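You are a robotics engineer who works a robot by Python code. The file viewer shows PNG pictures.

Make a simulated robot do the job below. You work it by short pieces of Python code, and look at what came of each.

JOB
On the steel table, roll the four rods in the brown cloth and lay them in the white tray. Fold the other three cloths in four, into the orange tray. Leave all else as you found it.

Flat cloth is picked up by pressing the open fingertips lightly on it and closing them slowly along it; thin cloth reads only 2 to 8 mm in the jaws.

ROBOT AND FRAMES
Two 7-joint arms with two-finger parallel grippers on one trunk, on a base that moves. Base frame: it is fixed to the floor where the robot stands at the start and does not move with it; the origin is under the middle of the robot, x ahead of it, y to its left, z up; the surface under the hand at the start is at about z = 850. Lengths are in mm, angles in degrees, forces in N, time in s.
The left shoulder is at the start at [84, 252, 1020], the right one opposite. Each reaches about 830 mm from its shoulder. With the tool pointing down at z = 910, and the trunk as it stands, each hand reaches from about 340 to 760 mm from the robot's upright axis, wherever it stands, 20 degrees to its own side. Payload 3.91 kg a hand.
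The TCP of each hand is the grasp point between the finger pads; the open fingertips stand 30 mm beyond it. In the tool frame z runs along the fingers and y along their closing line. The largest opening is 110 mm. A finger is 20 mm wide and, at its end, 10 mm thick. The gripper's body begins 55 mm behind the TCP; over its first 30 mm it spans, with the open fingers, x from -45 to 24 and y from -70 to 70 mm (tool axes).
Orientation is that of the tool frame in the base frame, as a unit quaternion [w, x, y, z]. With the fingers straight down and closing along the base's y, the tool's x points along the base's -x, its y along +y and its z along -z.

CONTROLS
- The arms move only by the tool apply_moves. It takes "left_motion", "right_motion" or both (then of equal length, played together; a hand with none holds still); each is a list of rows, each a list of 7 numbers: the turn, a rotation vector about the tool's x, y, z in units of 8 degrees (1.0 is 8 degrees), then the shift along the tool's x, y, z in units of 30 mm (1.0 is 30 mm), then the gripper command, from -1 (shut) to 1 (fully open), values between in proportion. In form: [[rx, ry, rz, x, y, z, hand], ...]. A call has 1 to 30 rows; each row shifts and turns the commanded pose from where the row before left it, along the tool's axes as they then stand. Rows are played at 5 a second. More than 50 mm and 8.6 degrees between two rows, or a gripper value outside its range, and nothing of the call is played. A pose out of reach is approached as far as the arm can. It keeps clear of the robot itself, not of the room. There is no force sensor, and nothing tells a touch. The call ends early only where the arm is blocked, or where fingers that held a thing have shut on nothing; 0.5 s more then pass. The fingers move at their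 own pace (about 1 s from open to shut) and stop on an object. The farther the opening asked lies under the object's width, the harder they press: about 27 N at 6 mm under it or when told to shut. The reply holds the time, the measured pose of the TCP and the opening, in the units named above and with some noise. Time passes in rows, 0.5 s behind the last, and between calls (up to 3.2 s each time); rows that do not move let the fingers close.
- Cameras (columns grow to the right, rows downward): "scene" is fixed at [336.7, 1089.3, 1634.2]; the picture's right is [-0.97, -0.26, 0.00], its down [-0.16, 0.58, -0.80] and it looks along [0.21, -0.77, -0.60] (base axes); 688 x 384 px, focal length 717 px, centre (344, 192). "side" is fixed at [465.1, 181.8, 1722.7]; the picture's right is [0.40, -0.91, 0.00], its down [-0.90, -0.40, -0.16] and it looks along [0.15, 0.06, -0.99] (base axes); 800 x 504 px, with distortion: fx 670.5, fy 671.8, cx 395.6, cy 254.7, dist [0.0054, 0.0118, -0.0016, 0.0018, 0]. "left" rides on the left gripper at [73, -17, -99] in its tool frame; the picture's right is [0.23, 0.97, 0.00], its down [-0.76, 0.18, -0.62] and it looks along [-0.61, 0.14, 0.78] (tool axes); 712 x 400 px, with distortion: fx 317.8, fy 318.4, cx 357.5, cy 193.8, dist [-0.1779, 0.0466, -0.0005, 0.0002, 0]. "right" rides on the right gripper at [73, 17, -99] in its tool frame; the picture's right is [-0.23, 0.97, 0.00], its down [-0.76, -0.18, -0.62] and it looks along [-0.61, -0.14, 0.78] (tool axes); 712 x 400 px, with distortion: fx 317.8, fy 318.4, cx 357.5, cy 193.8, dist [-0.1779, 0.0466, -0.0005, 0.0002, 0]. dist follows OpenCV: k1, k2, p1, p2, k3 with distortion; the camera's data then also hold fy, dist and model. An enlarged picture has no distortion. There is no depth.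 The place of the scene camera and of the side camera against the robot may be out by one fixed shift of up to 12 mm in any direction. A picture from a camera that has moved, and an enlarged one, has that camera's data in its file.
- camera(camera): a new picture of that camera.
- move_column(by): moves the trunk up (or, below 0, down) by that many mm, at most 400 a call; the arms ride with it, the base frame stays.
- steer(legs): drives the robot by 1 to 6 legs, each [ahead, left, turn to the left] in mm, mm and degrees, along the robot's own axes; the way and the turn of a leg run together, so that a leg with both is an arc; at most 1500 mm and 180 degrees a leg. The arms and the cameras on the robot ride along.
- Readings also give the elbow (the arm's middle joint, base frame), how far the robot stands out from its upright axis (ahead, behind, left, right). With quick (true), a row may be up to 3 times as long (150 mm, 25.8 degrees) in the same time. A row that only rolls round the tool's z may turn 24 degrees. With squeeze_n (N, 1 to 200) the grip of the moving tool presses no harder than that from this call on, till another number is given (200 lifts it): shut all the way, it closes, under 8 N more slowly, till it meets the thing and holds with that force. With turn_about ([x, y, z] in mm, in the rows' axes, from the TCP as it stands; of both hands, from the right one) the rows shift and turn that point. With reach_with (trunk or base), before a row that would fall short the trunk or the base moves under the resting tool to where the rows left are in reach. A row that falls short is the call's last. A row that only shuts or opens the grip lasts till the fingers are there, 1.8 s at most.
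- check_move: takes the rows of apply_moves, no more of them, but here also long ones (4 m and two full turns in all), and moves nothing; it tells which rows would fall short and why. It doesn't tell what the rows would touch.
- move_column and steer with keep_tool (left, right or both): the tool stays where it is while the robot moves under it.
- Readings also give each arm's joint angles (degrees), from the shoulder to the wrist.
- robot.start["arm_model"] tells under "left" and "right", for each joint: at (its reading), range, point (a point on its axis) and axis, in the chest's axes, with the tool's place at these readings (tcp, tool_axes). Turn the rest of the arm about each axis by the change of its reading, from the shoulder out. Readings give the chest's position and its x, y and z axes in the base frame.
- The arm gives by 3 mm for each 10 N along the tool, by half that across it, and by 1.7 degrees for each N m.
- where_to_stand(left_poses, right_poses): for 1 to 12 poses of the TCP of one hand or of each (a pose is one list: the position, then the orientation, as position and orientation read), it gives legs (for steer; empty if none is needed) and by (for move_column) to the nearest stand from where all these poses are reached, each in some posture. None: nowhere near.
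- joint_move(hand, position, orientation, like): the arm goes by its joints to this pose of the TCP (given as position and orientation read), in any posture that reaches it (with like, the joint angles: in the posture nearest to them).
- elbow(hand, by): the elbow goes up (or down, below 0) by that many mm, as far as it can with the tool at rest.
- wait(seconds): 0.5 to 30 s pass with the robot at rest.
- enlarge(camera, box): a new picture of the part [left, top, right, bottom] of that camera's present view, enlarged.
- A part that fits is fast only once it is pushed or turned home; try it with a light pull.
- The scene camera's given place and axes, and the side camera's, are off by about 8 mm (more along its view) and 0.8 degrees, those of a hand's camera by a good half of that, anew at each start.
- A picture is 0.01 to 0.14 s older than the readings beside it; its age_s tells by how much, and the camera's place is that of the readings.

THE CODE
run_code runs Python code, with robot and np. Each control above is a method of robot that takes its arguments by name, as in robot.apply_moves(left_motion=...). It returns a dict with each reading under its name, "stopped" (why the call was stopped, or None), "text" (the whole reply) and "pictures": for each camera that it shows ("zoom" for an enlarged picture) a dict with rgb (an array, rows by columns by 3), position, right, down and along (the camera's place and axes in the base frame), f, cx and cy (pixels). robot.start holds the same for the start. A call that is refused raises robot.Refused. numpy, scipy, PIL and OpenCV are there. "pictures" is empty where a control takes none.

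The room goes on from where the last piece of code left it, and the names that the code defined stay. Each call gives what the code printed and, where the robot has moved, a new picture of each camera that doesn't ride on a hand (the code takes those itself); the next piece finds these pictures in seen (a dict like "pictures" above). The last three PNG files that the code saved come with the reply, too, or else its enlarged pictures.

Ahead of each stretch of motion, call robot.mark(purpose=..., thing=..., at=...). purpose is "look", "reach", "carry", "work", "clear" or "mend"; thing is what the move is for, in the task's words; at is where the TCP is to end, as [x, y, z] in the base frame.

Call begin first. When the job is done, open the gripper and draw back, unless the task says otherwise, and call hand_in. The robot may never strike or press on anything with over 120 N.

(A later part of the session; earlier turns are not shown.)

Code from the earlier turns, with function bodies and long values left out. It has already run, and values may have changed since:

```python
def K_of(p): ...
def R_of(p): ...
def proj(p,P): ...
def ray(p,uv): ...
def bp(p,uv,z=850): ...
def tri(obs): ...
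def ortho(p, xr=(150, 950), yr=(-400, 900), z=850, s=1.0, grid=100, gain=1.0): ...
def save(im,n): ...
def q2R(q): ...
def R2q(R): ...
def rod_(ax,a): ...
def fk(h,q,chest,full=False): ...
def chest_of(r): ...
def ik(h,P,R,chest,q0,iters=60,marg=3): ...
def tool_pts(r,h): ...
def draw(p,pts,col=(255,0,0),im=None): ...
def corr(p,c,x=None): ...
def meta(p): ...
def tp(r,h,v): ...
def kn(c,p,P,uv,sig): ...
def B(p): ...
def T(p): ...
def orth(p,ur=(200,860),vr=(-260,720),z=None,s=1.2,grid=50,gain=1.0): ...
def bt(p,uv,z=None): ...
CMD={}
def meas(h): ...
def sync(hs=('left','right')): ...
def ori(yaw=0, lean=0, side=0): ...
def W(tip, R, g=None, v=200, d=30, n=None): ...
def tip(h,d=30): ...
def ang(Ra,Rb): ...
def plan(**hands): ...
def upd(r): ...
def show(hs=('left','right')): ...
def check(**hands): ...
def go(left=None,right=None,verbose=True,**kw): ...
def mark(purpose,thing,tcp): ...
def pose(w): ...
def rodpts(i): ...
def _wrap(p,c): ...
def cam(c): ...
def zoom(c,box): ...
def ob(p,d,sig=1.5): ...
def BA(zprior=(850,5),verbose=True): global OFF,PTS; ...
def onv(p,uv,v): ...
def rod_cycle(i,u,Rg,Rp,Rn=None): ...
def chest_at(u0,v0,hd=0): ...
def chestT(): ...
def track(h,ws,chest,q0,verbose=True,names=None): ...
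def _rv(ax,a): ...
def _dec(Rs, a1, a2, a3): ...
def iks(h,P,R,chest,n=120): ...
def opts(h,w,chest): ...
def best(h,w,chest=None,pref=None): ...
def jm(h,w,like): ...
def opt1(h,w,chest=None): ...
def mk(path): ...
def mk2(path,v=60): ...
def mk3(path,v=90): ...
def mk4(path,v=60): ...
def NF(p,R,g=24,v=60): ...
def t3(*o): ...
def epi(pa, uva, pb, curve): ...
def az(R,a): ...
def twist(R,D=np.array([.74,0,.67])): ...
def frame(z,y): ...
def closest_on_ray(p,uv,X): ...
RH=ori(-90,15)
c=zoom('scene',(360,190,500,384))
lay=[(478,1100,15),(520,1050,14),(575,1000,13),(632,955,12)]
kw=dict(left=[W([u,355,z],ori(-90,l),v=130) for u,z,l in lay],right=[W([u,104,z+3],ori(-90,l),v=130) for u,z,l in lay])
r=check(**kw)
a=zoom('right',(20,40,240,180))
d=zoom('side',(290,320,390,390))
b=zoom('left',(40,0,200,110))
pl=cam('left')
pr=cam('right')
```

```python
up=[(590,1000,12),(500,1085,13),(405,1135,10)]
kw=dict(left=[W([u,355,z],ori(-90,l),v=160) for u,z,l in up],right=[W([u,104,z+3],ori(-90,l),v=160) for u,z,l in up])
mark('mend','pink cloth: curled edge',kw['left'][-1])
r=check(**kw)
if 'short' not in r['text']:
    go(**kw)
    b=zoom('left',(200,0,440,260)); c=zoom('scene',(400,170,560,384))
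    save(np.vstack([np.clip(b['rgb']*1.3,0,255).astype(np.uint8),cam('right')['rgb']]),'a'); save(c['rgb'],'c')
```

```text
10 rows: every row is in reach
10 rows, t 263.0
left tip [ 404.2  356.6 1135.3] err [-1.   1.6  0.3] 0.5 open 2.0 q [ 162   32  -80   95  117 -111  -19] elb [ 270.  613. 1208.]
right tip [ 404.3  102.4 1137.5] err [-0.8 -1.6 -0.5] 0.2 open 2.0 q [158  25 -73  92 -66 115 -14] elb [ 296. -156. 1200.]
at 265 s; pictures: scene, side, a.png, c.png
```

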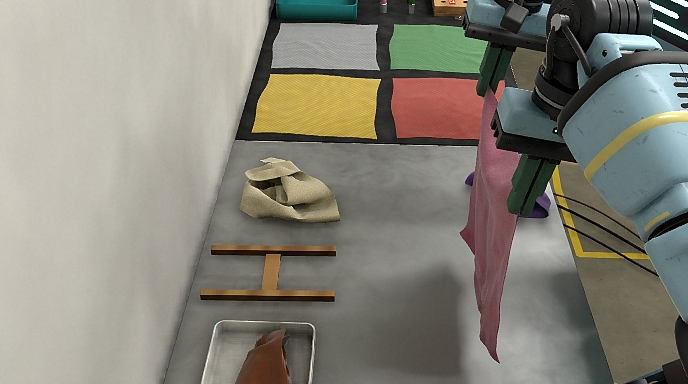

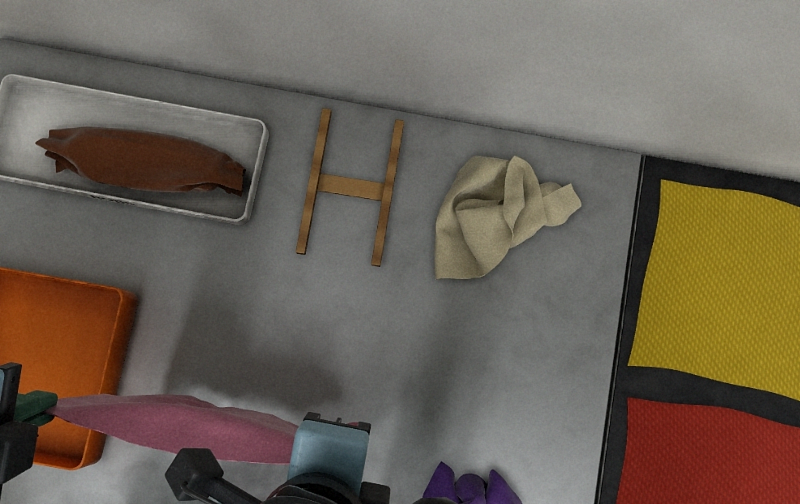

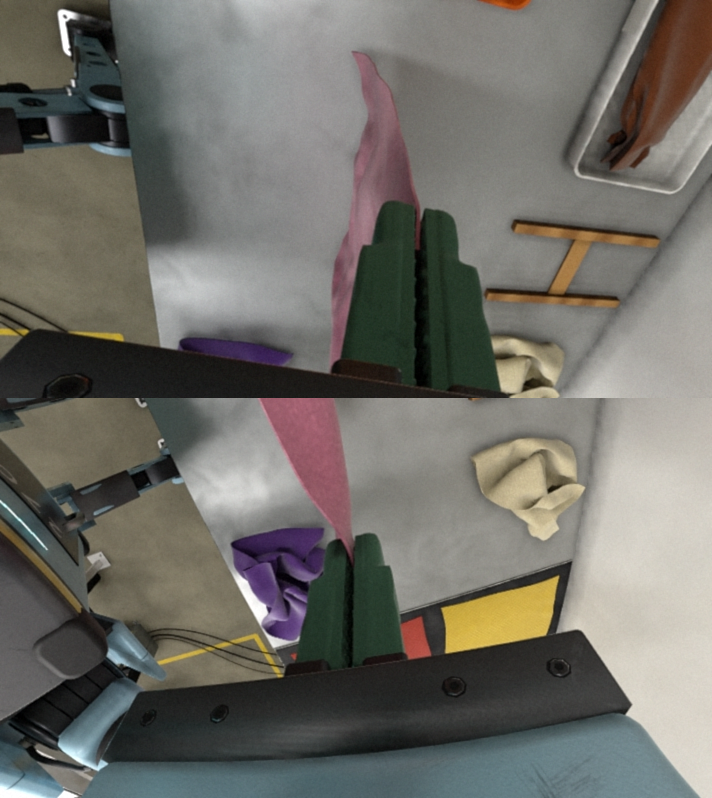

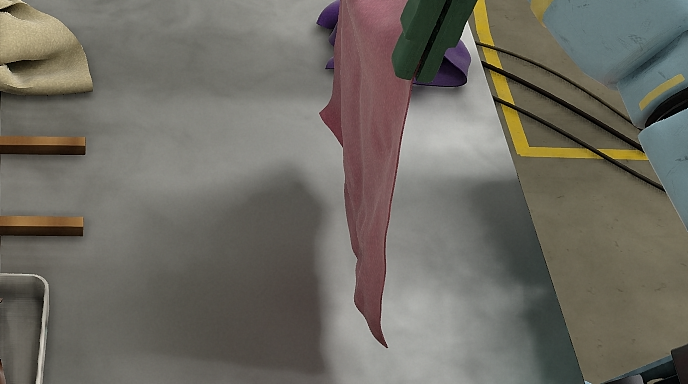

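```python
def two(path,vl=355,vr=104,v=150,dz=3): return dict(left=[W([u,vl,z],ori(-90,l),v=v) for u,z,l in path],right=[W([u,vr,z+dz],ori(-90,l),v=v) for u,z,l in path])
for l in (0,-10,-20):
    p=[(300,1125,0),(195,1115,l),(190,1065,l),(260,1050,l/2)]
    kw=two(p); print(l); opt1('left',kw['left'][1]); opt1('left',kw['left'][2]); r=check(**kw)
```

```text
0
left [ 195.  355. 1115.] d 367 m 6 [ 163   35  -61  121  147 -109   15] elb [ 254.  632. 1212.]
left [ 190.  355. 1065.] d 322 m 11 [ 159   37  -63  131  144 -103   18] elb [ 262.  641. 1193.]
13 rows: left hand would fall short: row 7, 8 (row 7: the arm would meet the robot's body; short by 17.0 mm and 0.0 degrees; another posture of the arm reaches the last pose; with reach_with the robot looks for a place from which the rows are in reach)
right hand would fall short: row 4, 5, 6, 7, 8 (row 4: the arm would meet the robot's body; short by 30.0 mm and 2.0 degrees; the last pose is in reach with the trunk moved by 100.0 mm; with reach_with the robot looks for a place from which the rows are in reach)
-10
left [ 195.  355. 1115.] d 382 m 7 [ 161   36  -65  118  152 -108   13] elb [ 260.  634. 1203.]
left [ 190.  355. 1065.] d 340 m 13 [ 157   38  -67  127  149 -102   14] elb [ 266.  645. 1183.]
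13 rows: left hand would fall short: row 10 (row 10: the arm would meet the robot's body; short by 15.0 mm and 0.0 degrees; another posture of the arm reaches the last pose; with reach_with the robot looks for a place from which the rows are in reach)
right hand would fall short: row 4, 5, 6, 7, 8 (row 4: the arm would meet the robot's body; short by 30.0 mm and 2.0 degrees; the last pose is in reach with the trunk moved by 50.0 mm; with reach_with the robot looks for a place from which the rows are in reach)
-20
left [ 195.  355. 1115.] d 394 m 7 [ 159   36  -69  115  157 -108   10] elb [ 266.  636. 1193.]
left [ 190.  355. 1065.] d 355 m 11 [ 152   38  -68  124  153 -103   13] elb [ 281.  643. 1163.]
13 rows: left hand would fall short: row 10 (row 10: the arm would meet the robot's body; short by 13.0 mm and 0.0 degrees; another posture of the arm reaches the last pose; with reach_with the robot looks for a place from which the rows are in reach)
right hand would fall short: row 4, 5, 6, 7, 8 (row 4: the arm would meet the robot's body; short by 29.0 mm and 2.0 degrees; the last pose is in reach with the trunk moved by 50.0 mm; with reach_with the robot looks for a place from which the rows are in reach)
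at 267 s; pictures: scene, side
```

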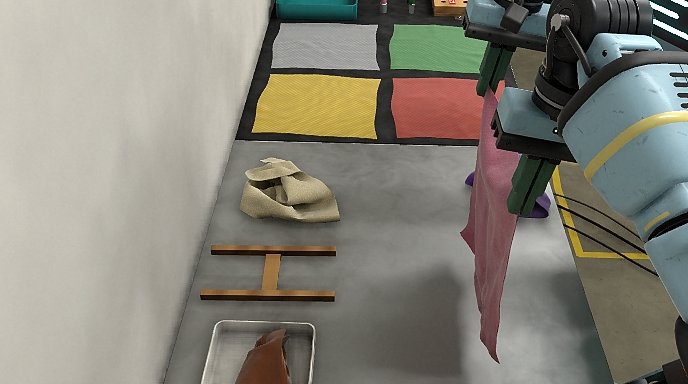

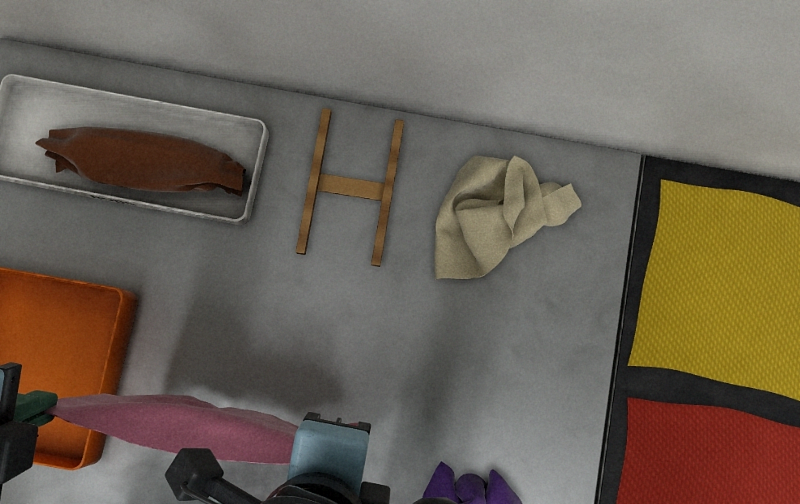

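```python
p=[(480,1135,12),(500,1118,12),(484,1098,12),(442,1052,8),(386,1002,3),(322,958,-2)]
kw=two(p,v=130)
mark('work','pink cloth: lay it flat',kw['left'][-1])
r=check(**kw)
if 'short' not in r['text']:
    go(**kw)
    d=zoom('side',(100,260,420,504)); save(orth(d,(280,540),(60,400),848,2.5,20,1.3),'b')
    pl=cam('left'); pr=cam('right'); save(np.vstack([pl['rgb'],pr['rgb']]),'a')
```

```text
15 rows: every row is in reach
15 rows, t 270.8
left tip [321.2 355.1 957.9] err [-0.8  0.2 -0.1] 0.3 open 2.0 q [148  41 -85 126 119 -96  -3] elb [ 285.  658. 1132.]
right tip [321.7 102.2 960.2] err [-0.5 -1.7 -0.8] 0.3 open 2.0 q [142  33 -78 122 -64 100   3] elb [ 318. -198. 1116.]
at 271 s; pictures: scene, side, b.png, a.png
```

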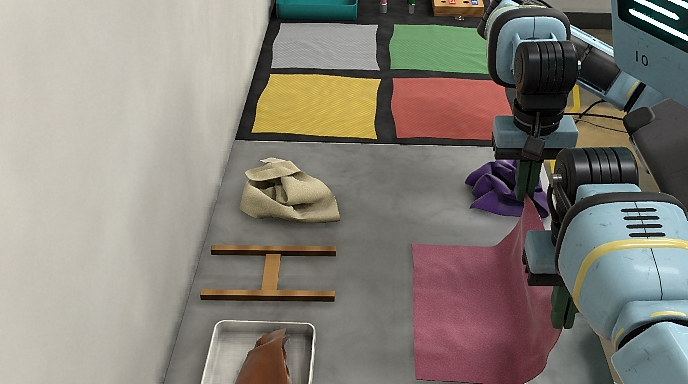

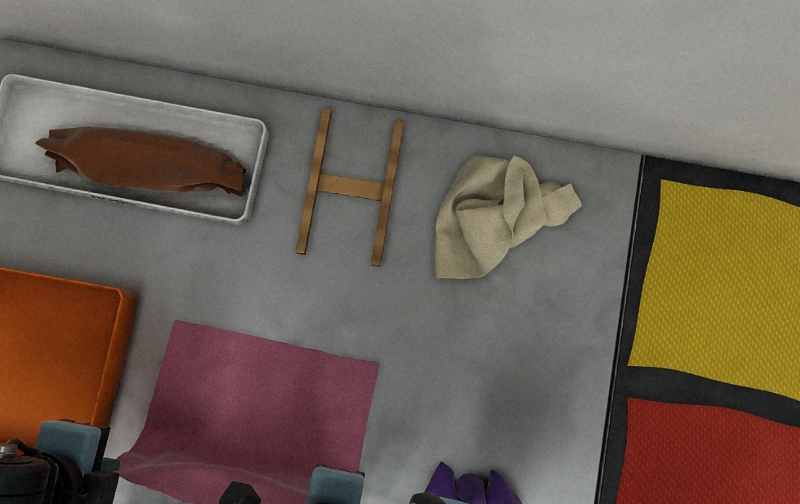

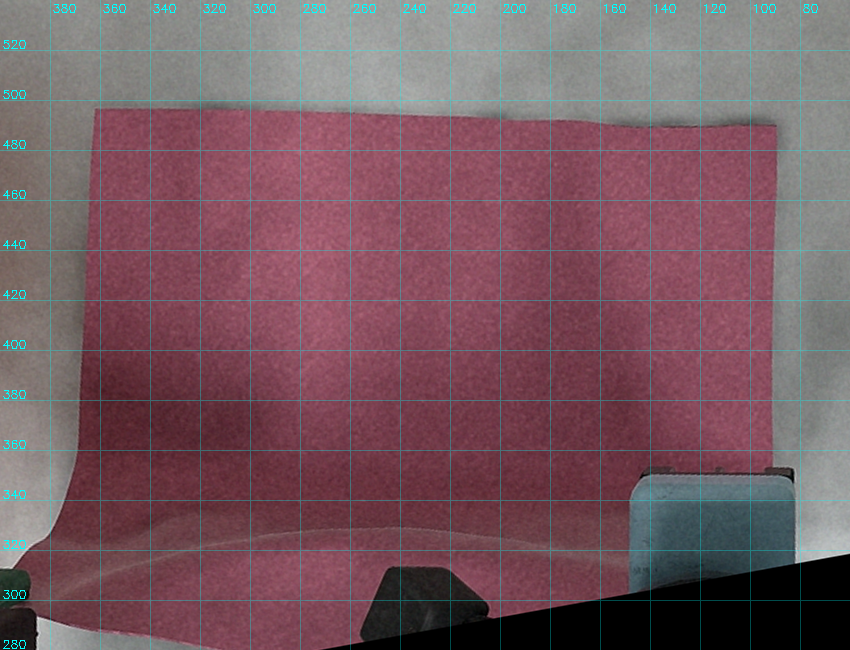

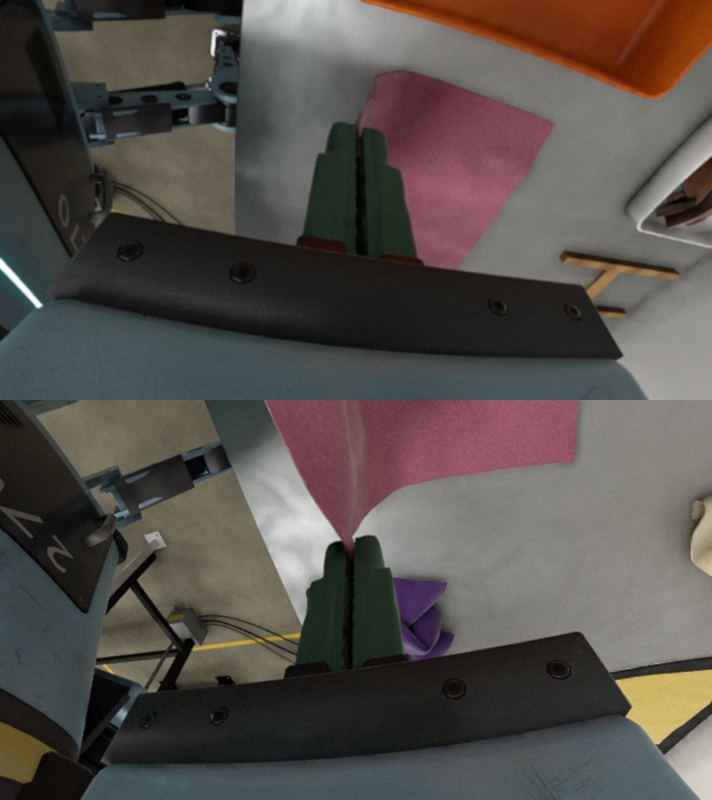

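```python
show()
ps=cam('side'); pc=cam('scene')
save(orth(ps,(200,850),(-220,700),846,1.3,50),'a.png')
save(pc['rgb'],'b.png')
```

```text
left tip [321.2 355.1 957.9] err [-0.8  0.2 -0.1] 0.3 open 2.0 q [148  41 -85 126 119 -96  -3] elb [ 285.  658. 1132.]
right tip [321.7 102.2 960.2] err [-0.5 -1.7 -0.8] 0.3 open 2.0 q [142  33 -78 122 -64 100   3] elb [ 318. -198. 1116.]
at 271 s; pictures: a.png.png, b.png.png
```

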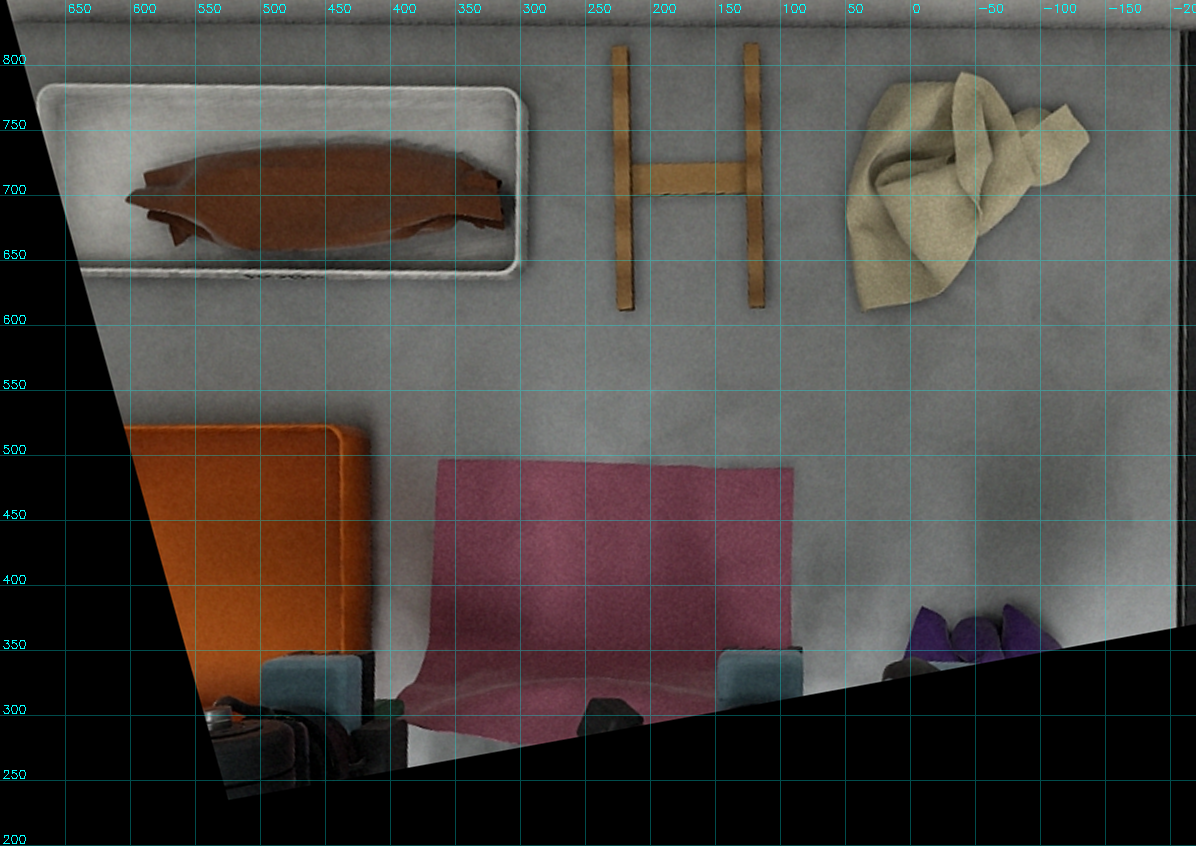

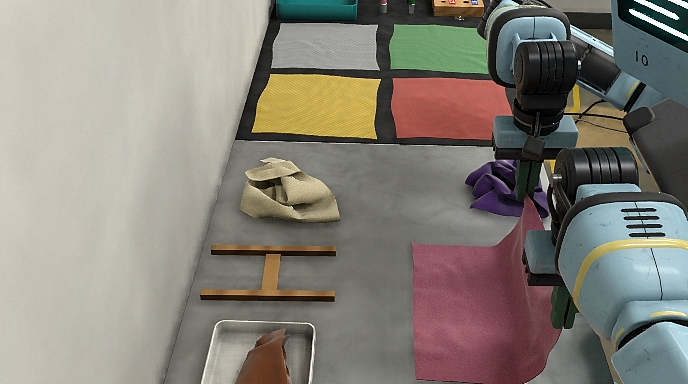

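```python
pl=cam('left'); pr=cam('right')
save(np.vstack([pl['rgb'],pr['rgb']]),'a')
z=zoom('scene',[400,170,620,384]); save(z['rgb'],'b')
```

```text
at 271 s; pictures: a.png, b.png
```

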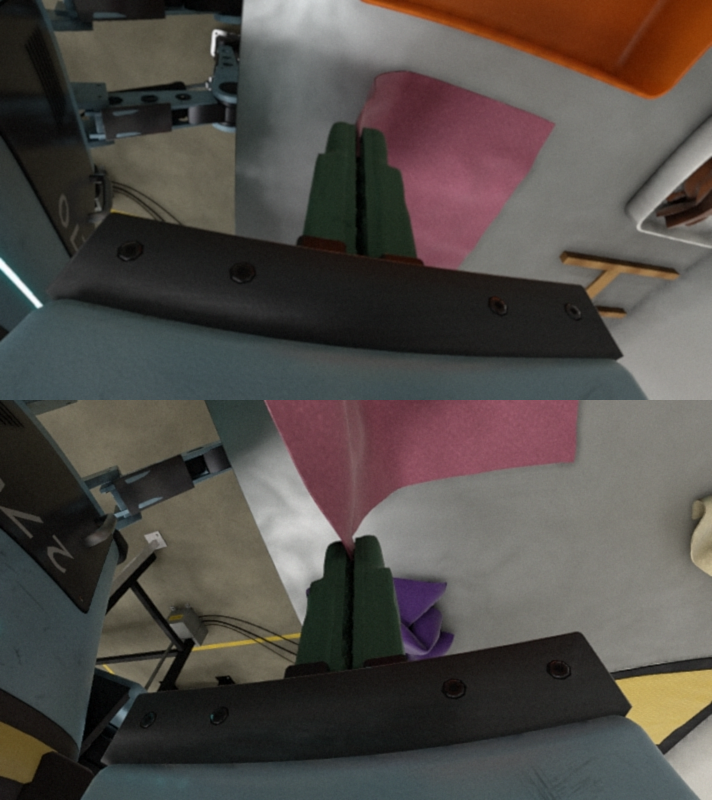

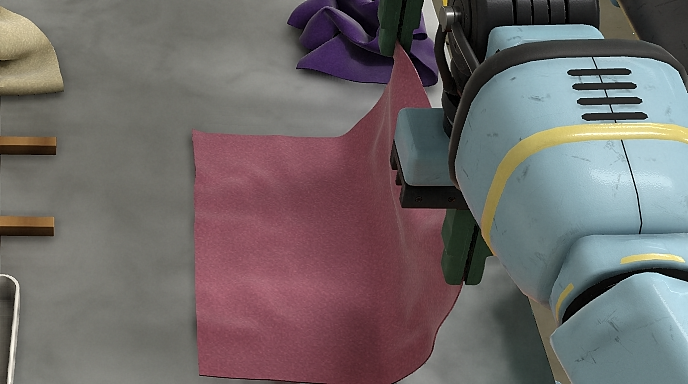

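```python
path=[(365,957,-8),(412,940,-18),(450,905,-30),(470,872,-38),(476,859,-40)]
Lw=[W([u+1.5*i/4,355,z],ori(-90,l),v=130) for i,(u,z,l) in enumerate(path)]
Rw=[W([u-5*i/4,104-5*min(1,(i+1)/2),z+3.5],ori(-90,l),v=130) for i,(u,z,l) in enumerate(path)]
r=check(left=Lw,right=Rw)
if 'short' not in r['text']:
    mark('work','pink cloth: first fold',Lw[-1])
    go(left=Lw,right=Rw)
    ps=cam('side'); 
    save(orth(ps,(280,620),(20,440),846,2.5,50),'a')
    pl=cam('left'); pr=cam('right')
    save(np.vstack([pl['rgb'],pr['rgb']]),'b')
    z=zoom('scene',[340,170,600,384]); save(z['rgb'],'c')
```

```text
11 rows: every row is in reach
11 rows, t 273.5
left tip [476.8 355.6 858.5] err [-0.7  0.8 -0.5] 0.3 open 2.0 q [ 131   17 -103   58  128 -114  -46] elb [ 363.  530. 1053.]
right tip [470.7  98.  861.7] err [-0.3 -0.9 -0.8] 0.3 open 2.0 q [ 133   13 -106   57  -48  112  -44] elb [ 367.  -87. 1061.]
at 274 s; pictures: scene, side, a.png, b.png, c.png
```

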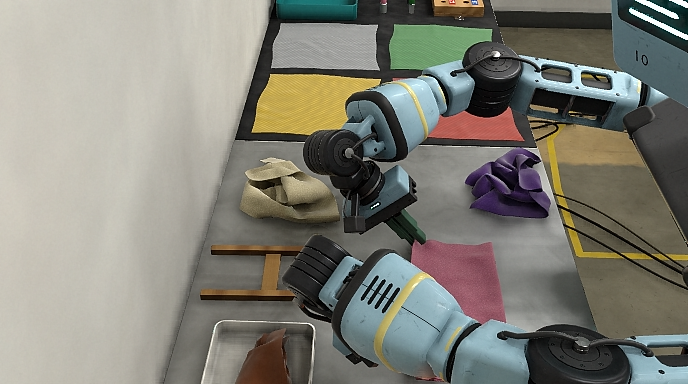

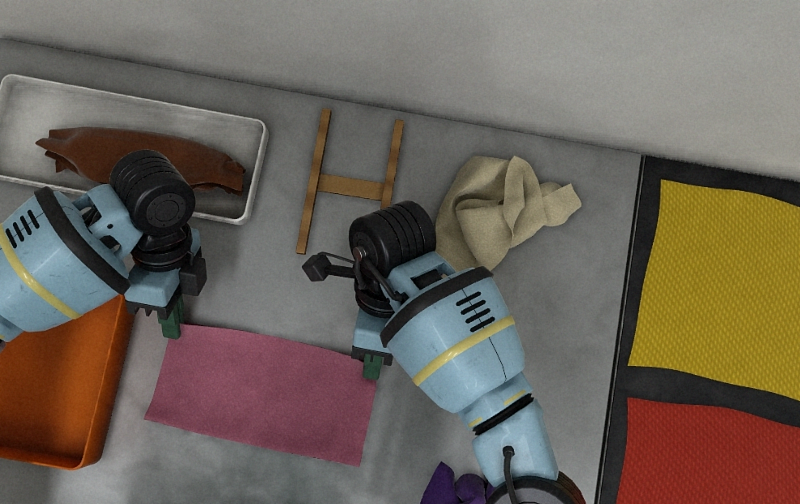

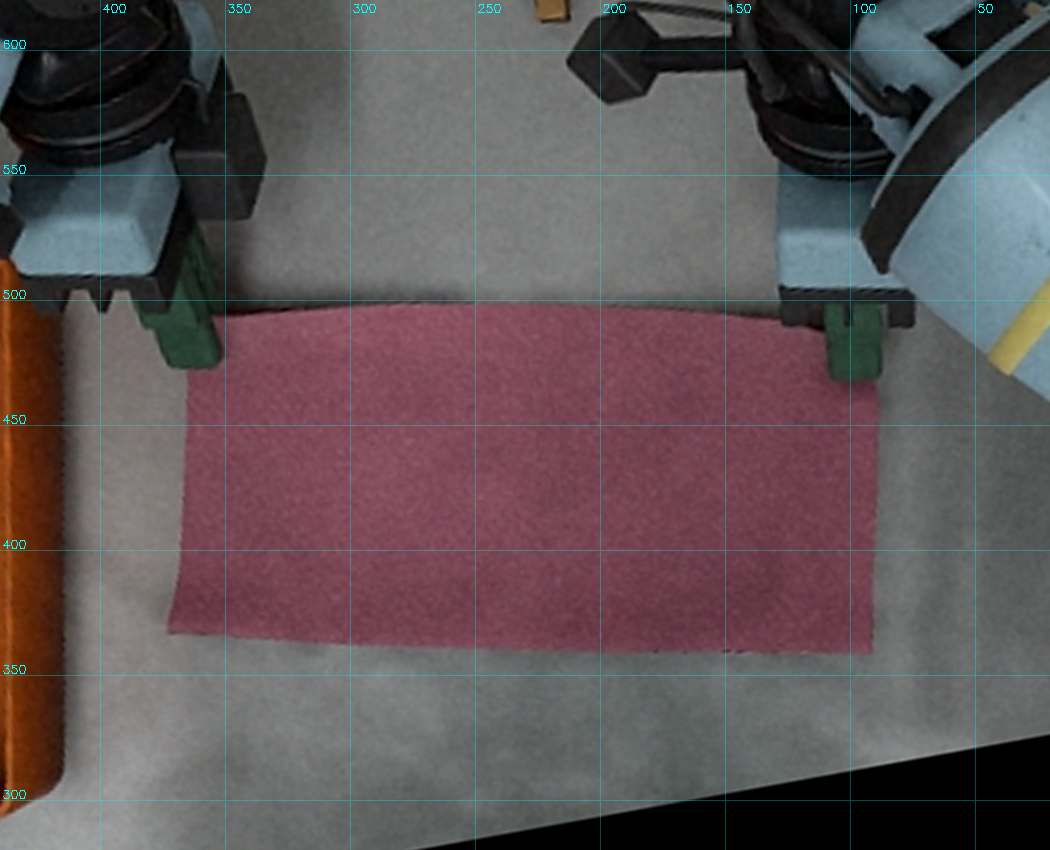

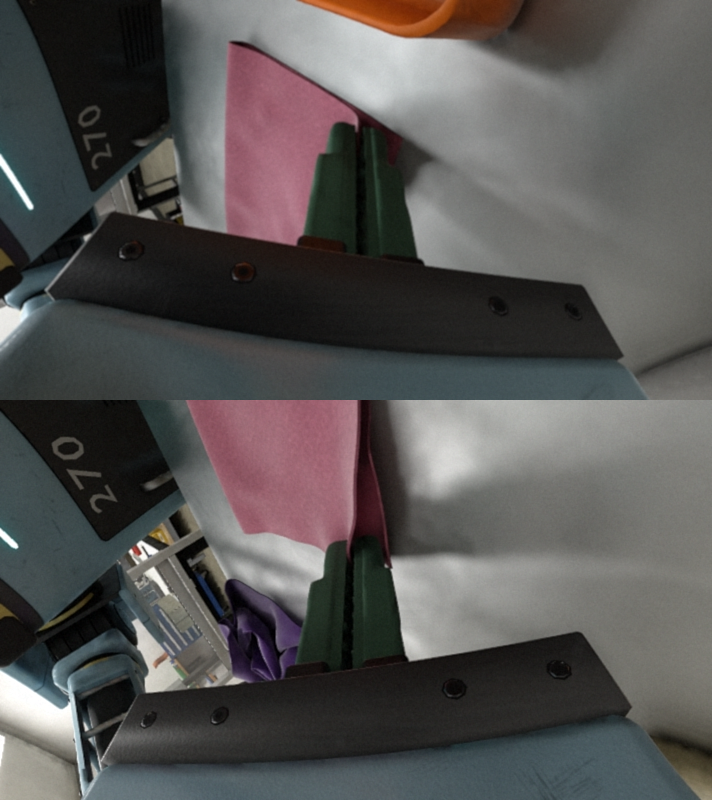

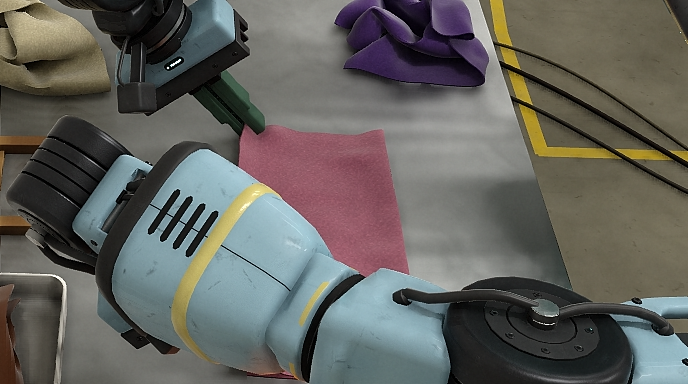

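```python
def rel(h,steps):
    p,R=CMD[h]; t=p+R[:,2]*30
    return t,R
out={}
for h,v in (('left',355),('right',99)):
    p,R=CMD[h]; t=p+R[:,2]*30
    t1=t+np.array([-8.5,0,5.5])
    out[h]=[W(t1,R,g=19,n=3),W(t1+[24,0,1],R,g=19,v=70),W(t1+[42,0,22],ori(-90,-35),g=19,v=120),W(t1+[42,0,70],ori(-90,-22),g=24,v=200)]
r=check(**out)
if 'short' not in r['text']:
    mark('clear','pink cloth',out['left'][-1])
    go(**out)
    ps=cam('side'); 
    save(orth(ps,(280,620),(20,440),846,2.5,50),'a')
    pl=cam('left'); pr=cam('right')
    save(np.vstack([pl['rgb'],pr['rgb']]),'b')
    z=zoom('scene',[340,170,600,384]); save(z['rgb'],'c')
```

```text
9 rows: every row is in reach
9 rows, t 275.9
left tip [510.9 355.7 935. ] err [-0.2  0.7  0.6] 0.3 open 24.9 q [ 146   18 -108   63  128 -106  -46] elb [ 344.  539. 1129.]
right tip [504.1  98.4 937.4] err [-0.5 -0.6 -0.6] 0.5 open 24.9 q [ 146   15 -108   63  -50  105  -44] elb [ 348.  -99. 1133.]
at 276 s; pictures: scene, side, a.png, b.png, c.png
```

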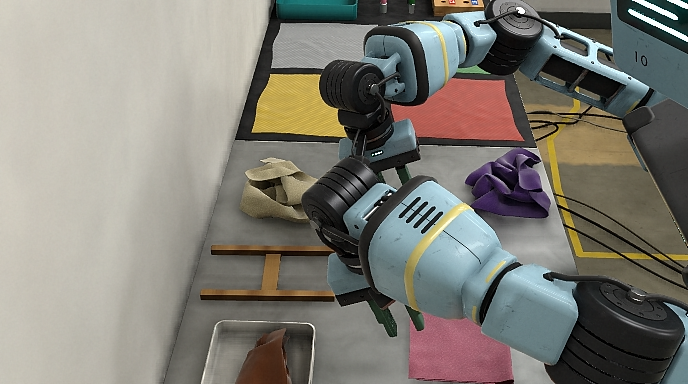

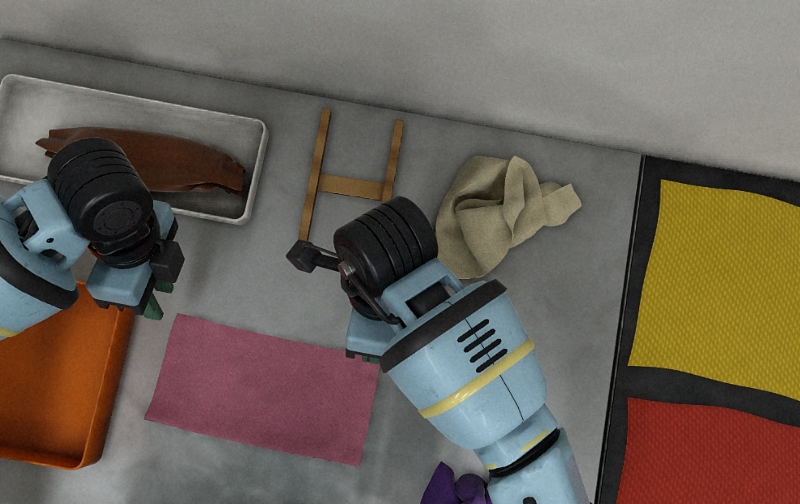

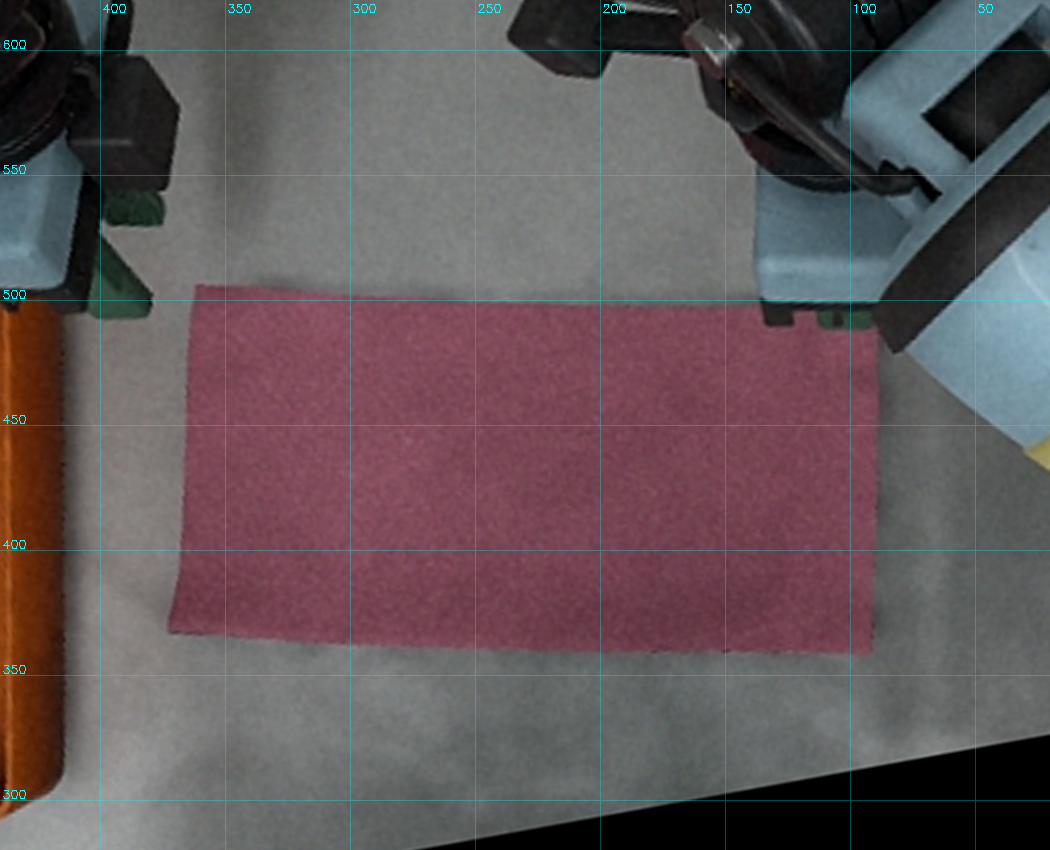

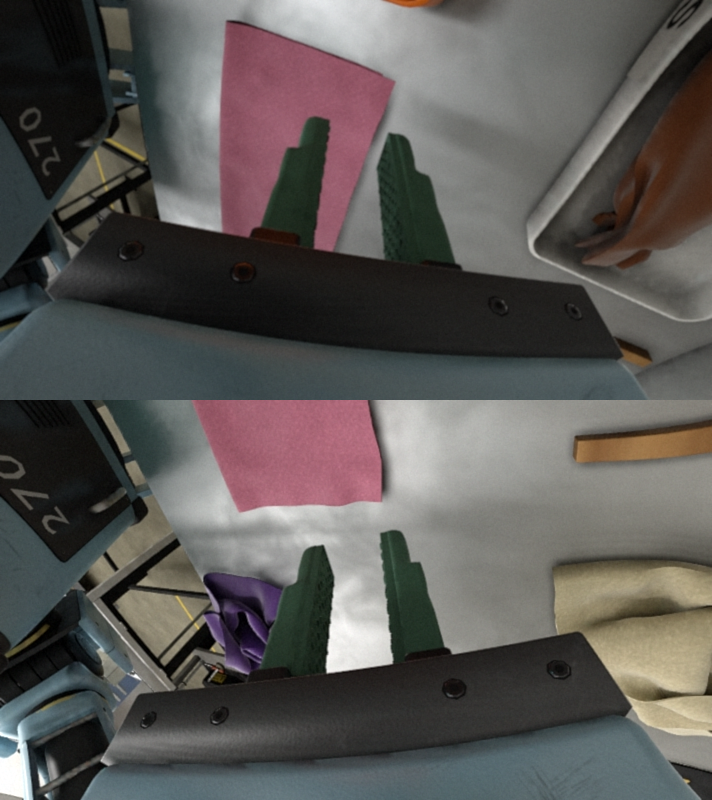

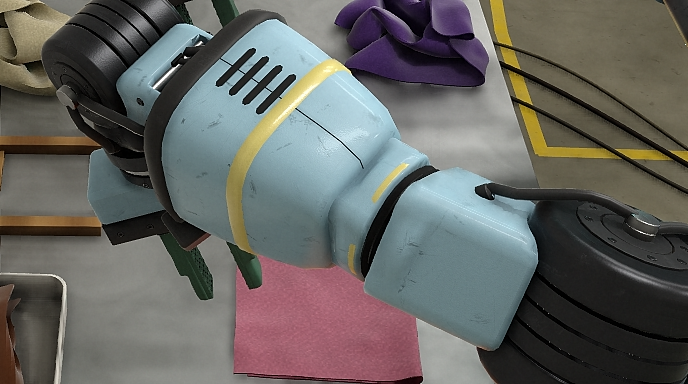

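```python
z1=zoom('scene',[455,138,565,226]); save(z1['rgb'],'a')
z2=zoom('side',[405,440,515,504]); save(z2['rgb'],'b')
z3=zoom('right',[180,150,340,290]); save(z3['rgb'],'c')
print(z1['rgb'].shape,z2['rgb'].shape,z3['rgb'].shape)
```

```text
(384, 688, 3) (506, 800, 3) (398, 712, 3)
at 276 s; pictures: a.png, b.png, c.png
```

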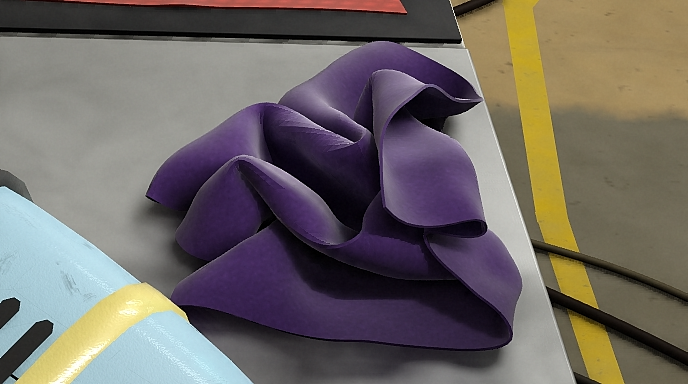

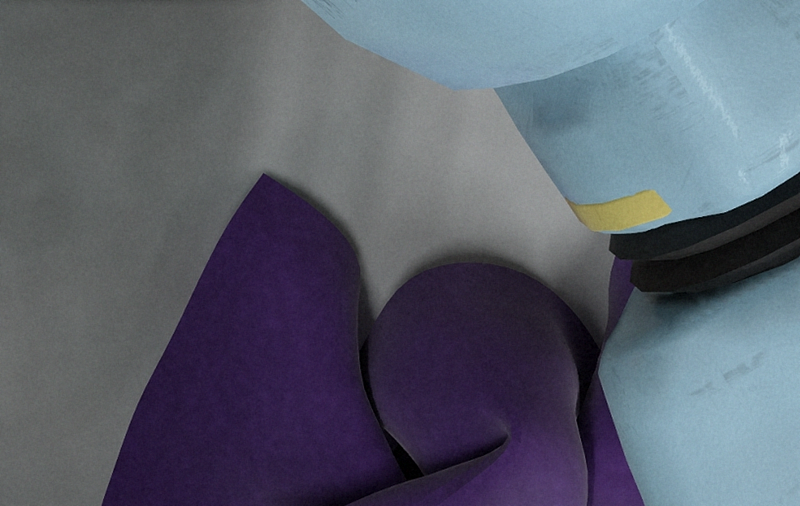

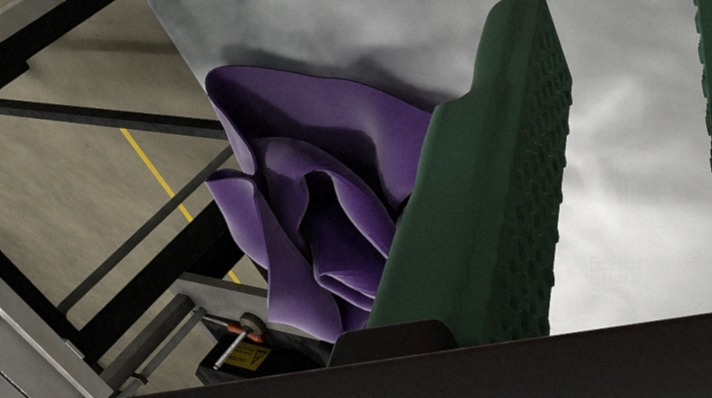

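```python
Lw=[W([470,290,930],ori(-40,-8),g=36,v=200),W([431,227.5,880],ori(0,0),g=36,v=200),W([431,227.5,851],ori(0,0),g=36,v=80)]
Rw=[W([490,10,960],ori(-90,-22),g=24,v=200),W([470,-70,965],ori(-90,-22),g=24,v=200),W([465,-85,960],ori(-90,-22),g=24,v=200)]
r=check(left=Lw,right=Rw)
if 'short' not in r['text']:
    mark('reach','pink cloth: middle of the folded strip',Lw[-1])
    go(left=Lw,right=Rw)
    pl=cam('left'); pr=cam('right')
    save(np.vstack([pl['rgb'],pr['rgb']]),'b')
    z=zoom('scene',[360,190,600,384]); save(z['rgb'],'c')
    save(orth(pl,(330,530),(60,400),848,2.5,50),'a')
```

```text
16 rows: every row is in reach
16 rows, t 279.6
left tip [431.  227.7 851.1] err [-0.1  0.3  0.1] 0.4 open 34.8 q [ 149   14 -110  100  112  -73   78] elb [ 342.  514. 1148.]
right tip [465.3 -85.9 959.3] err [ 0.3 -1.  -0.7] 0.5 open 24.9 q [ 152   41 -110   79  -56  111  -52] elb [ 281. -240. 1137.]
at 280 s; pictures: scene, side, b.png, c.png, a.png
```

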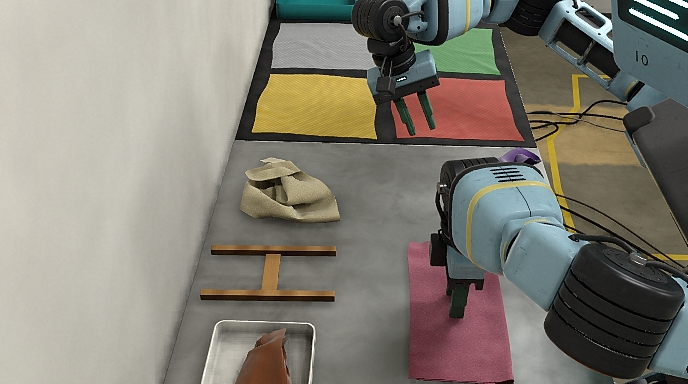

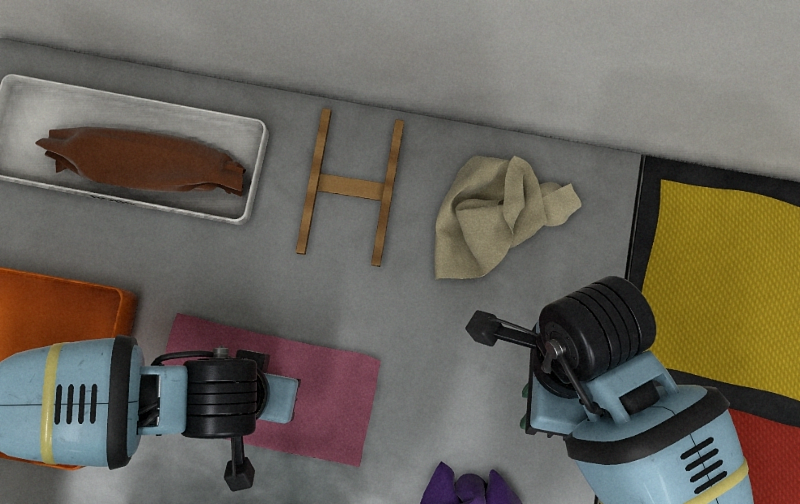

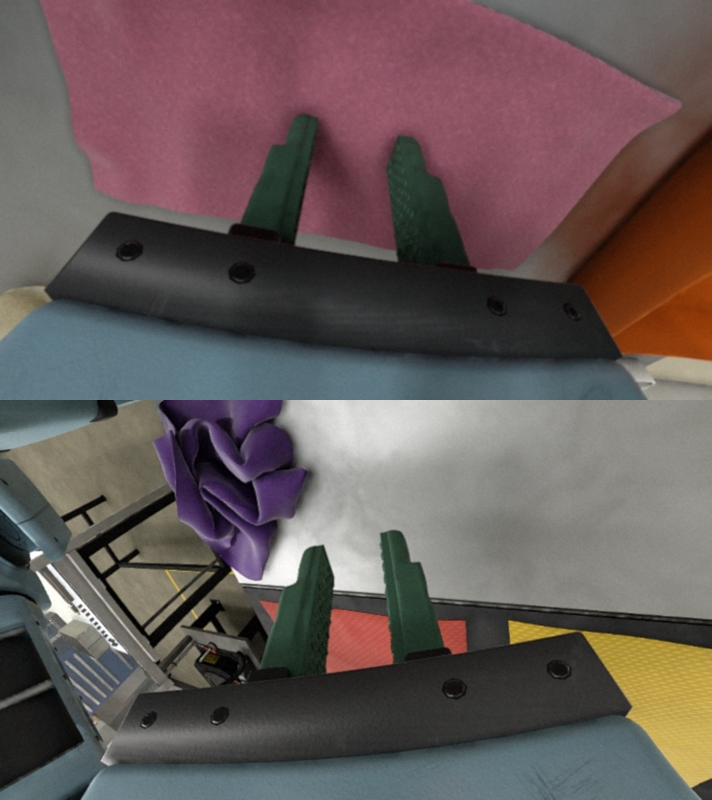

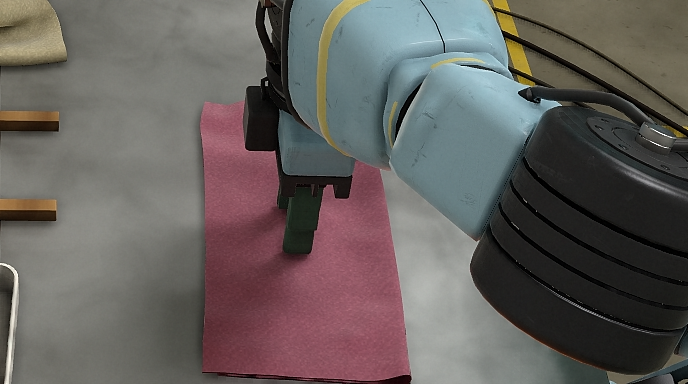

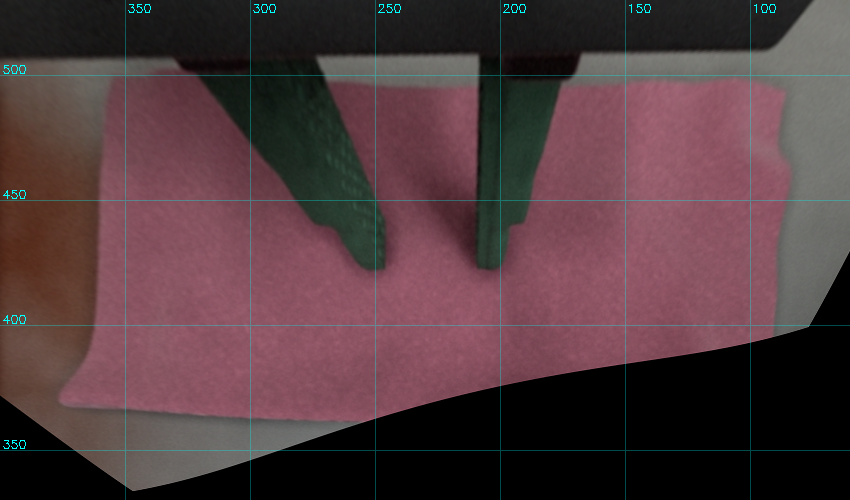

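```python
mark('reach','pink cloth: middle of the folded strip',W([431,226,845.5],ori(0,0)))
go(left=[W([431,226,845.5],ori(0,0),g=36,v=30)])
e=(meas('left')[0]-CMD['left'][0])[2]; print(e)
```

```text
1 rows, t 280.0
left tip [431.  226.3 847.5] err [-0.1  0.5  2. ] 0.4 open 34.8 q [ 149   14 -110  100  111  -73   79] elb [ 343.  513. 1146.]
2.0
at 280 s; pictures: scene, side
```

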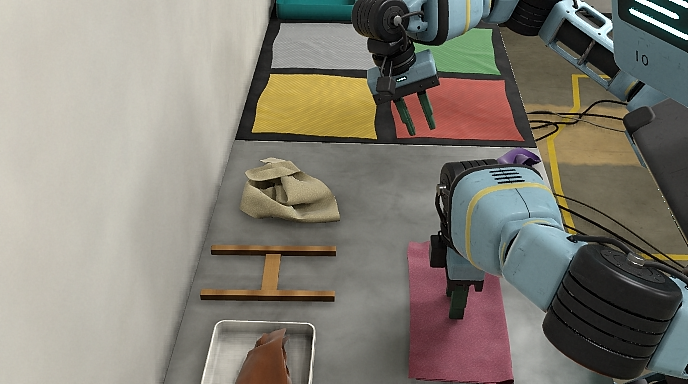

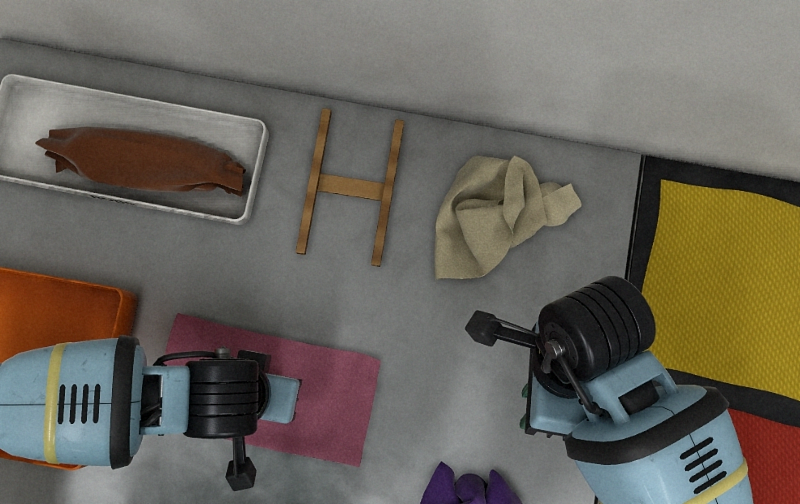

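```python
go(left=[W([431,226,845.5],ori(0,0),g=0,n=8),W([431,226,845.5],ori(0,0),g=0,n=1)])
pl=cam('left'); save(pl['rgb'],'a')
z=zoom('scene',[390,230,550,384]); save(z['rgb'],'b')
ps=cam('side'); save(orth(ps,(300,560),(20,440),846,2.5,50),'c')
```

```text
9 rows, t 283.6
left tip [431.4 225.4 847.5] err [ 0.4 -0.5  2. ] 0.3 open 2.3 q [ 148   13 -110   99  112  -73   78] elb [ 344.  513. 1144.]
at 284 s; pictures: scene, side, a.png, b.png, c.png
```

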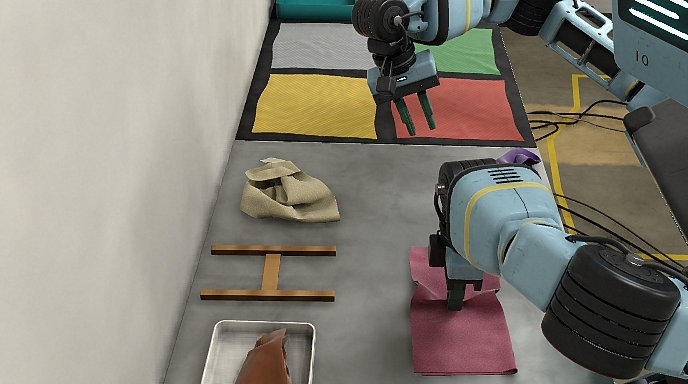

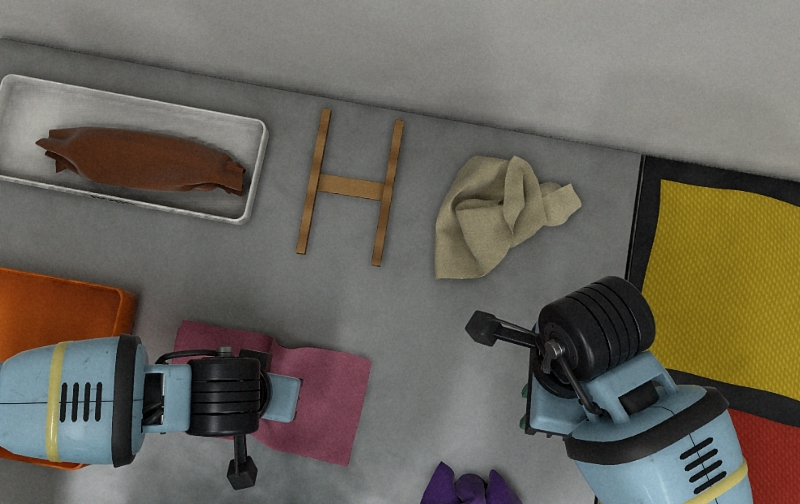

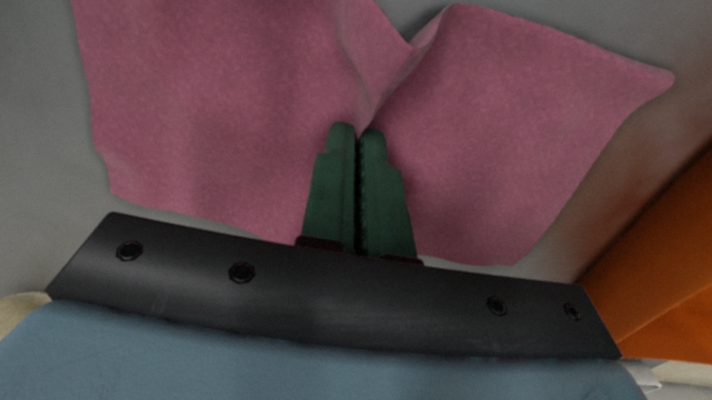

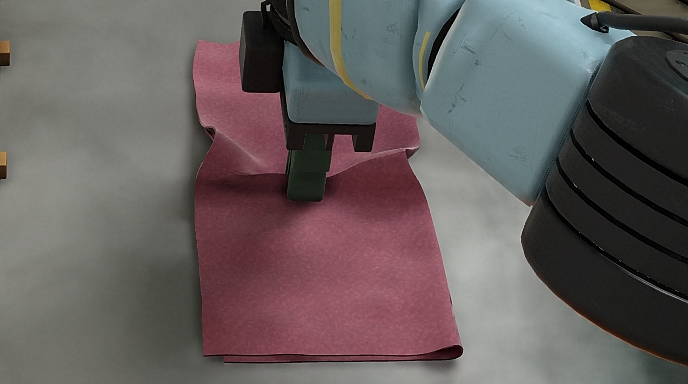

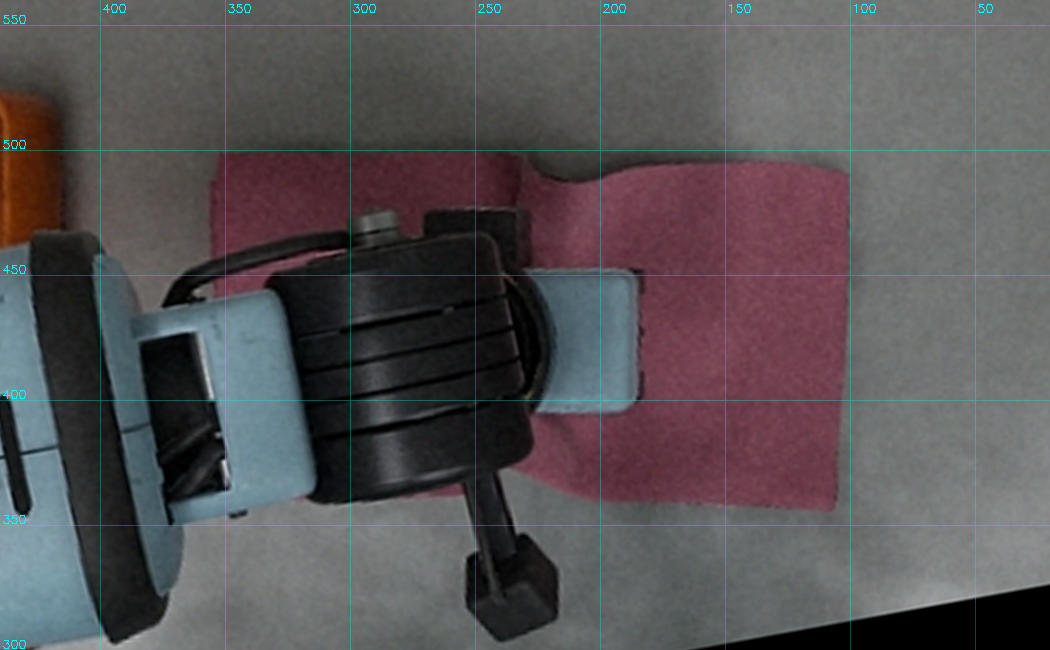

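```python
mark('work','pink cloth: second fold',W([425,240,990],ori(0,0)))
go(left=[W([430,227,885],ori(0,0),g=0,v=70)])
pl=cam('left'); save(pl['rgb'],'a')
z=zoom('scene',[390,230,550,384]); save(z['rgb'],'b')
pr=cam('right'); save(pr['rgb'],'c')
```

```text
3 rows, t 284.6
left tip [429.9 227.4 885. ] err [0.1 0.5 0. ] 0.3 open 2.3 q [ 152   14 -108   98  115  -77   77] elb [ 336.  516. 1163.]
at 285 s; pictures: scene, side, a.png, b.png, c.png
```

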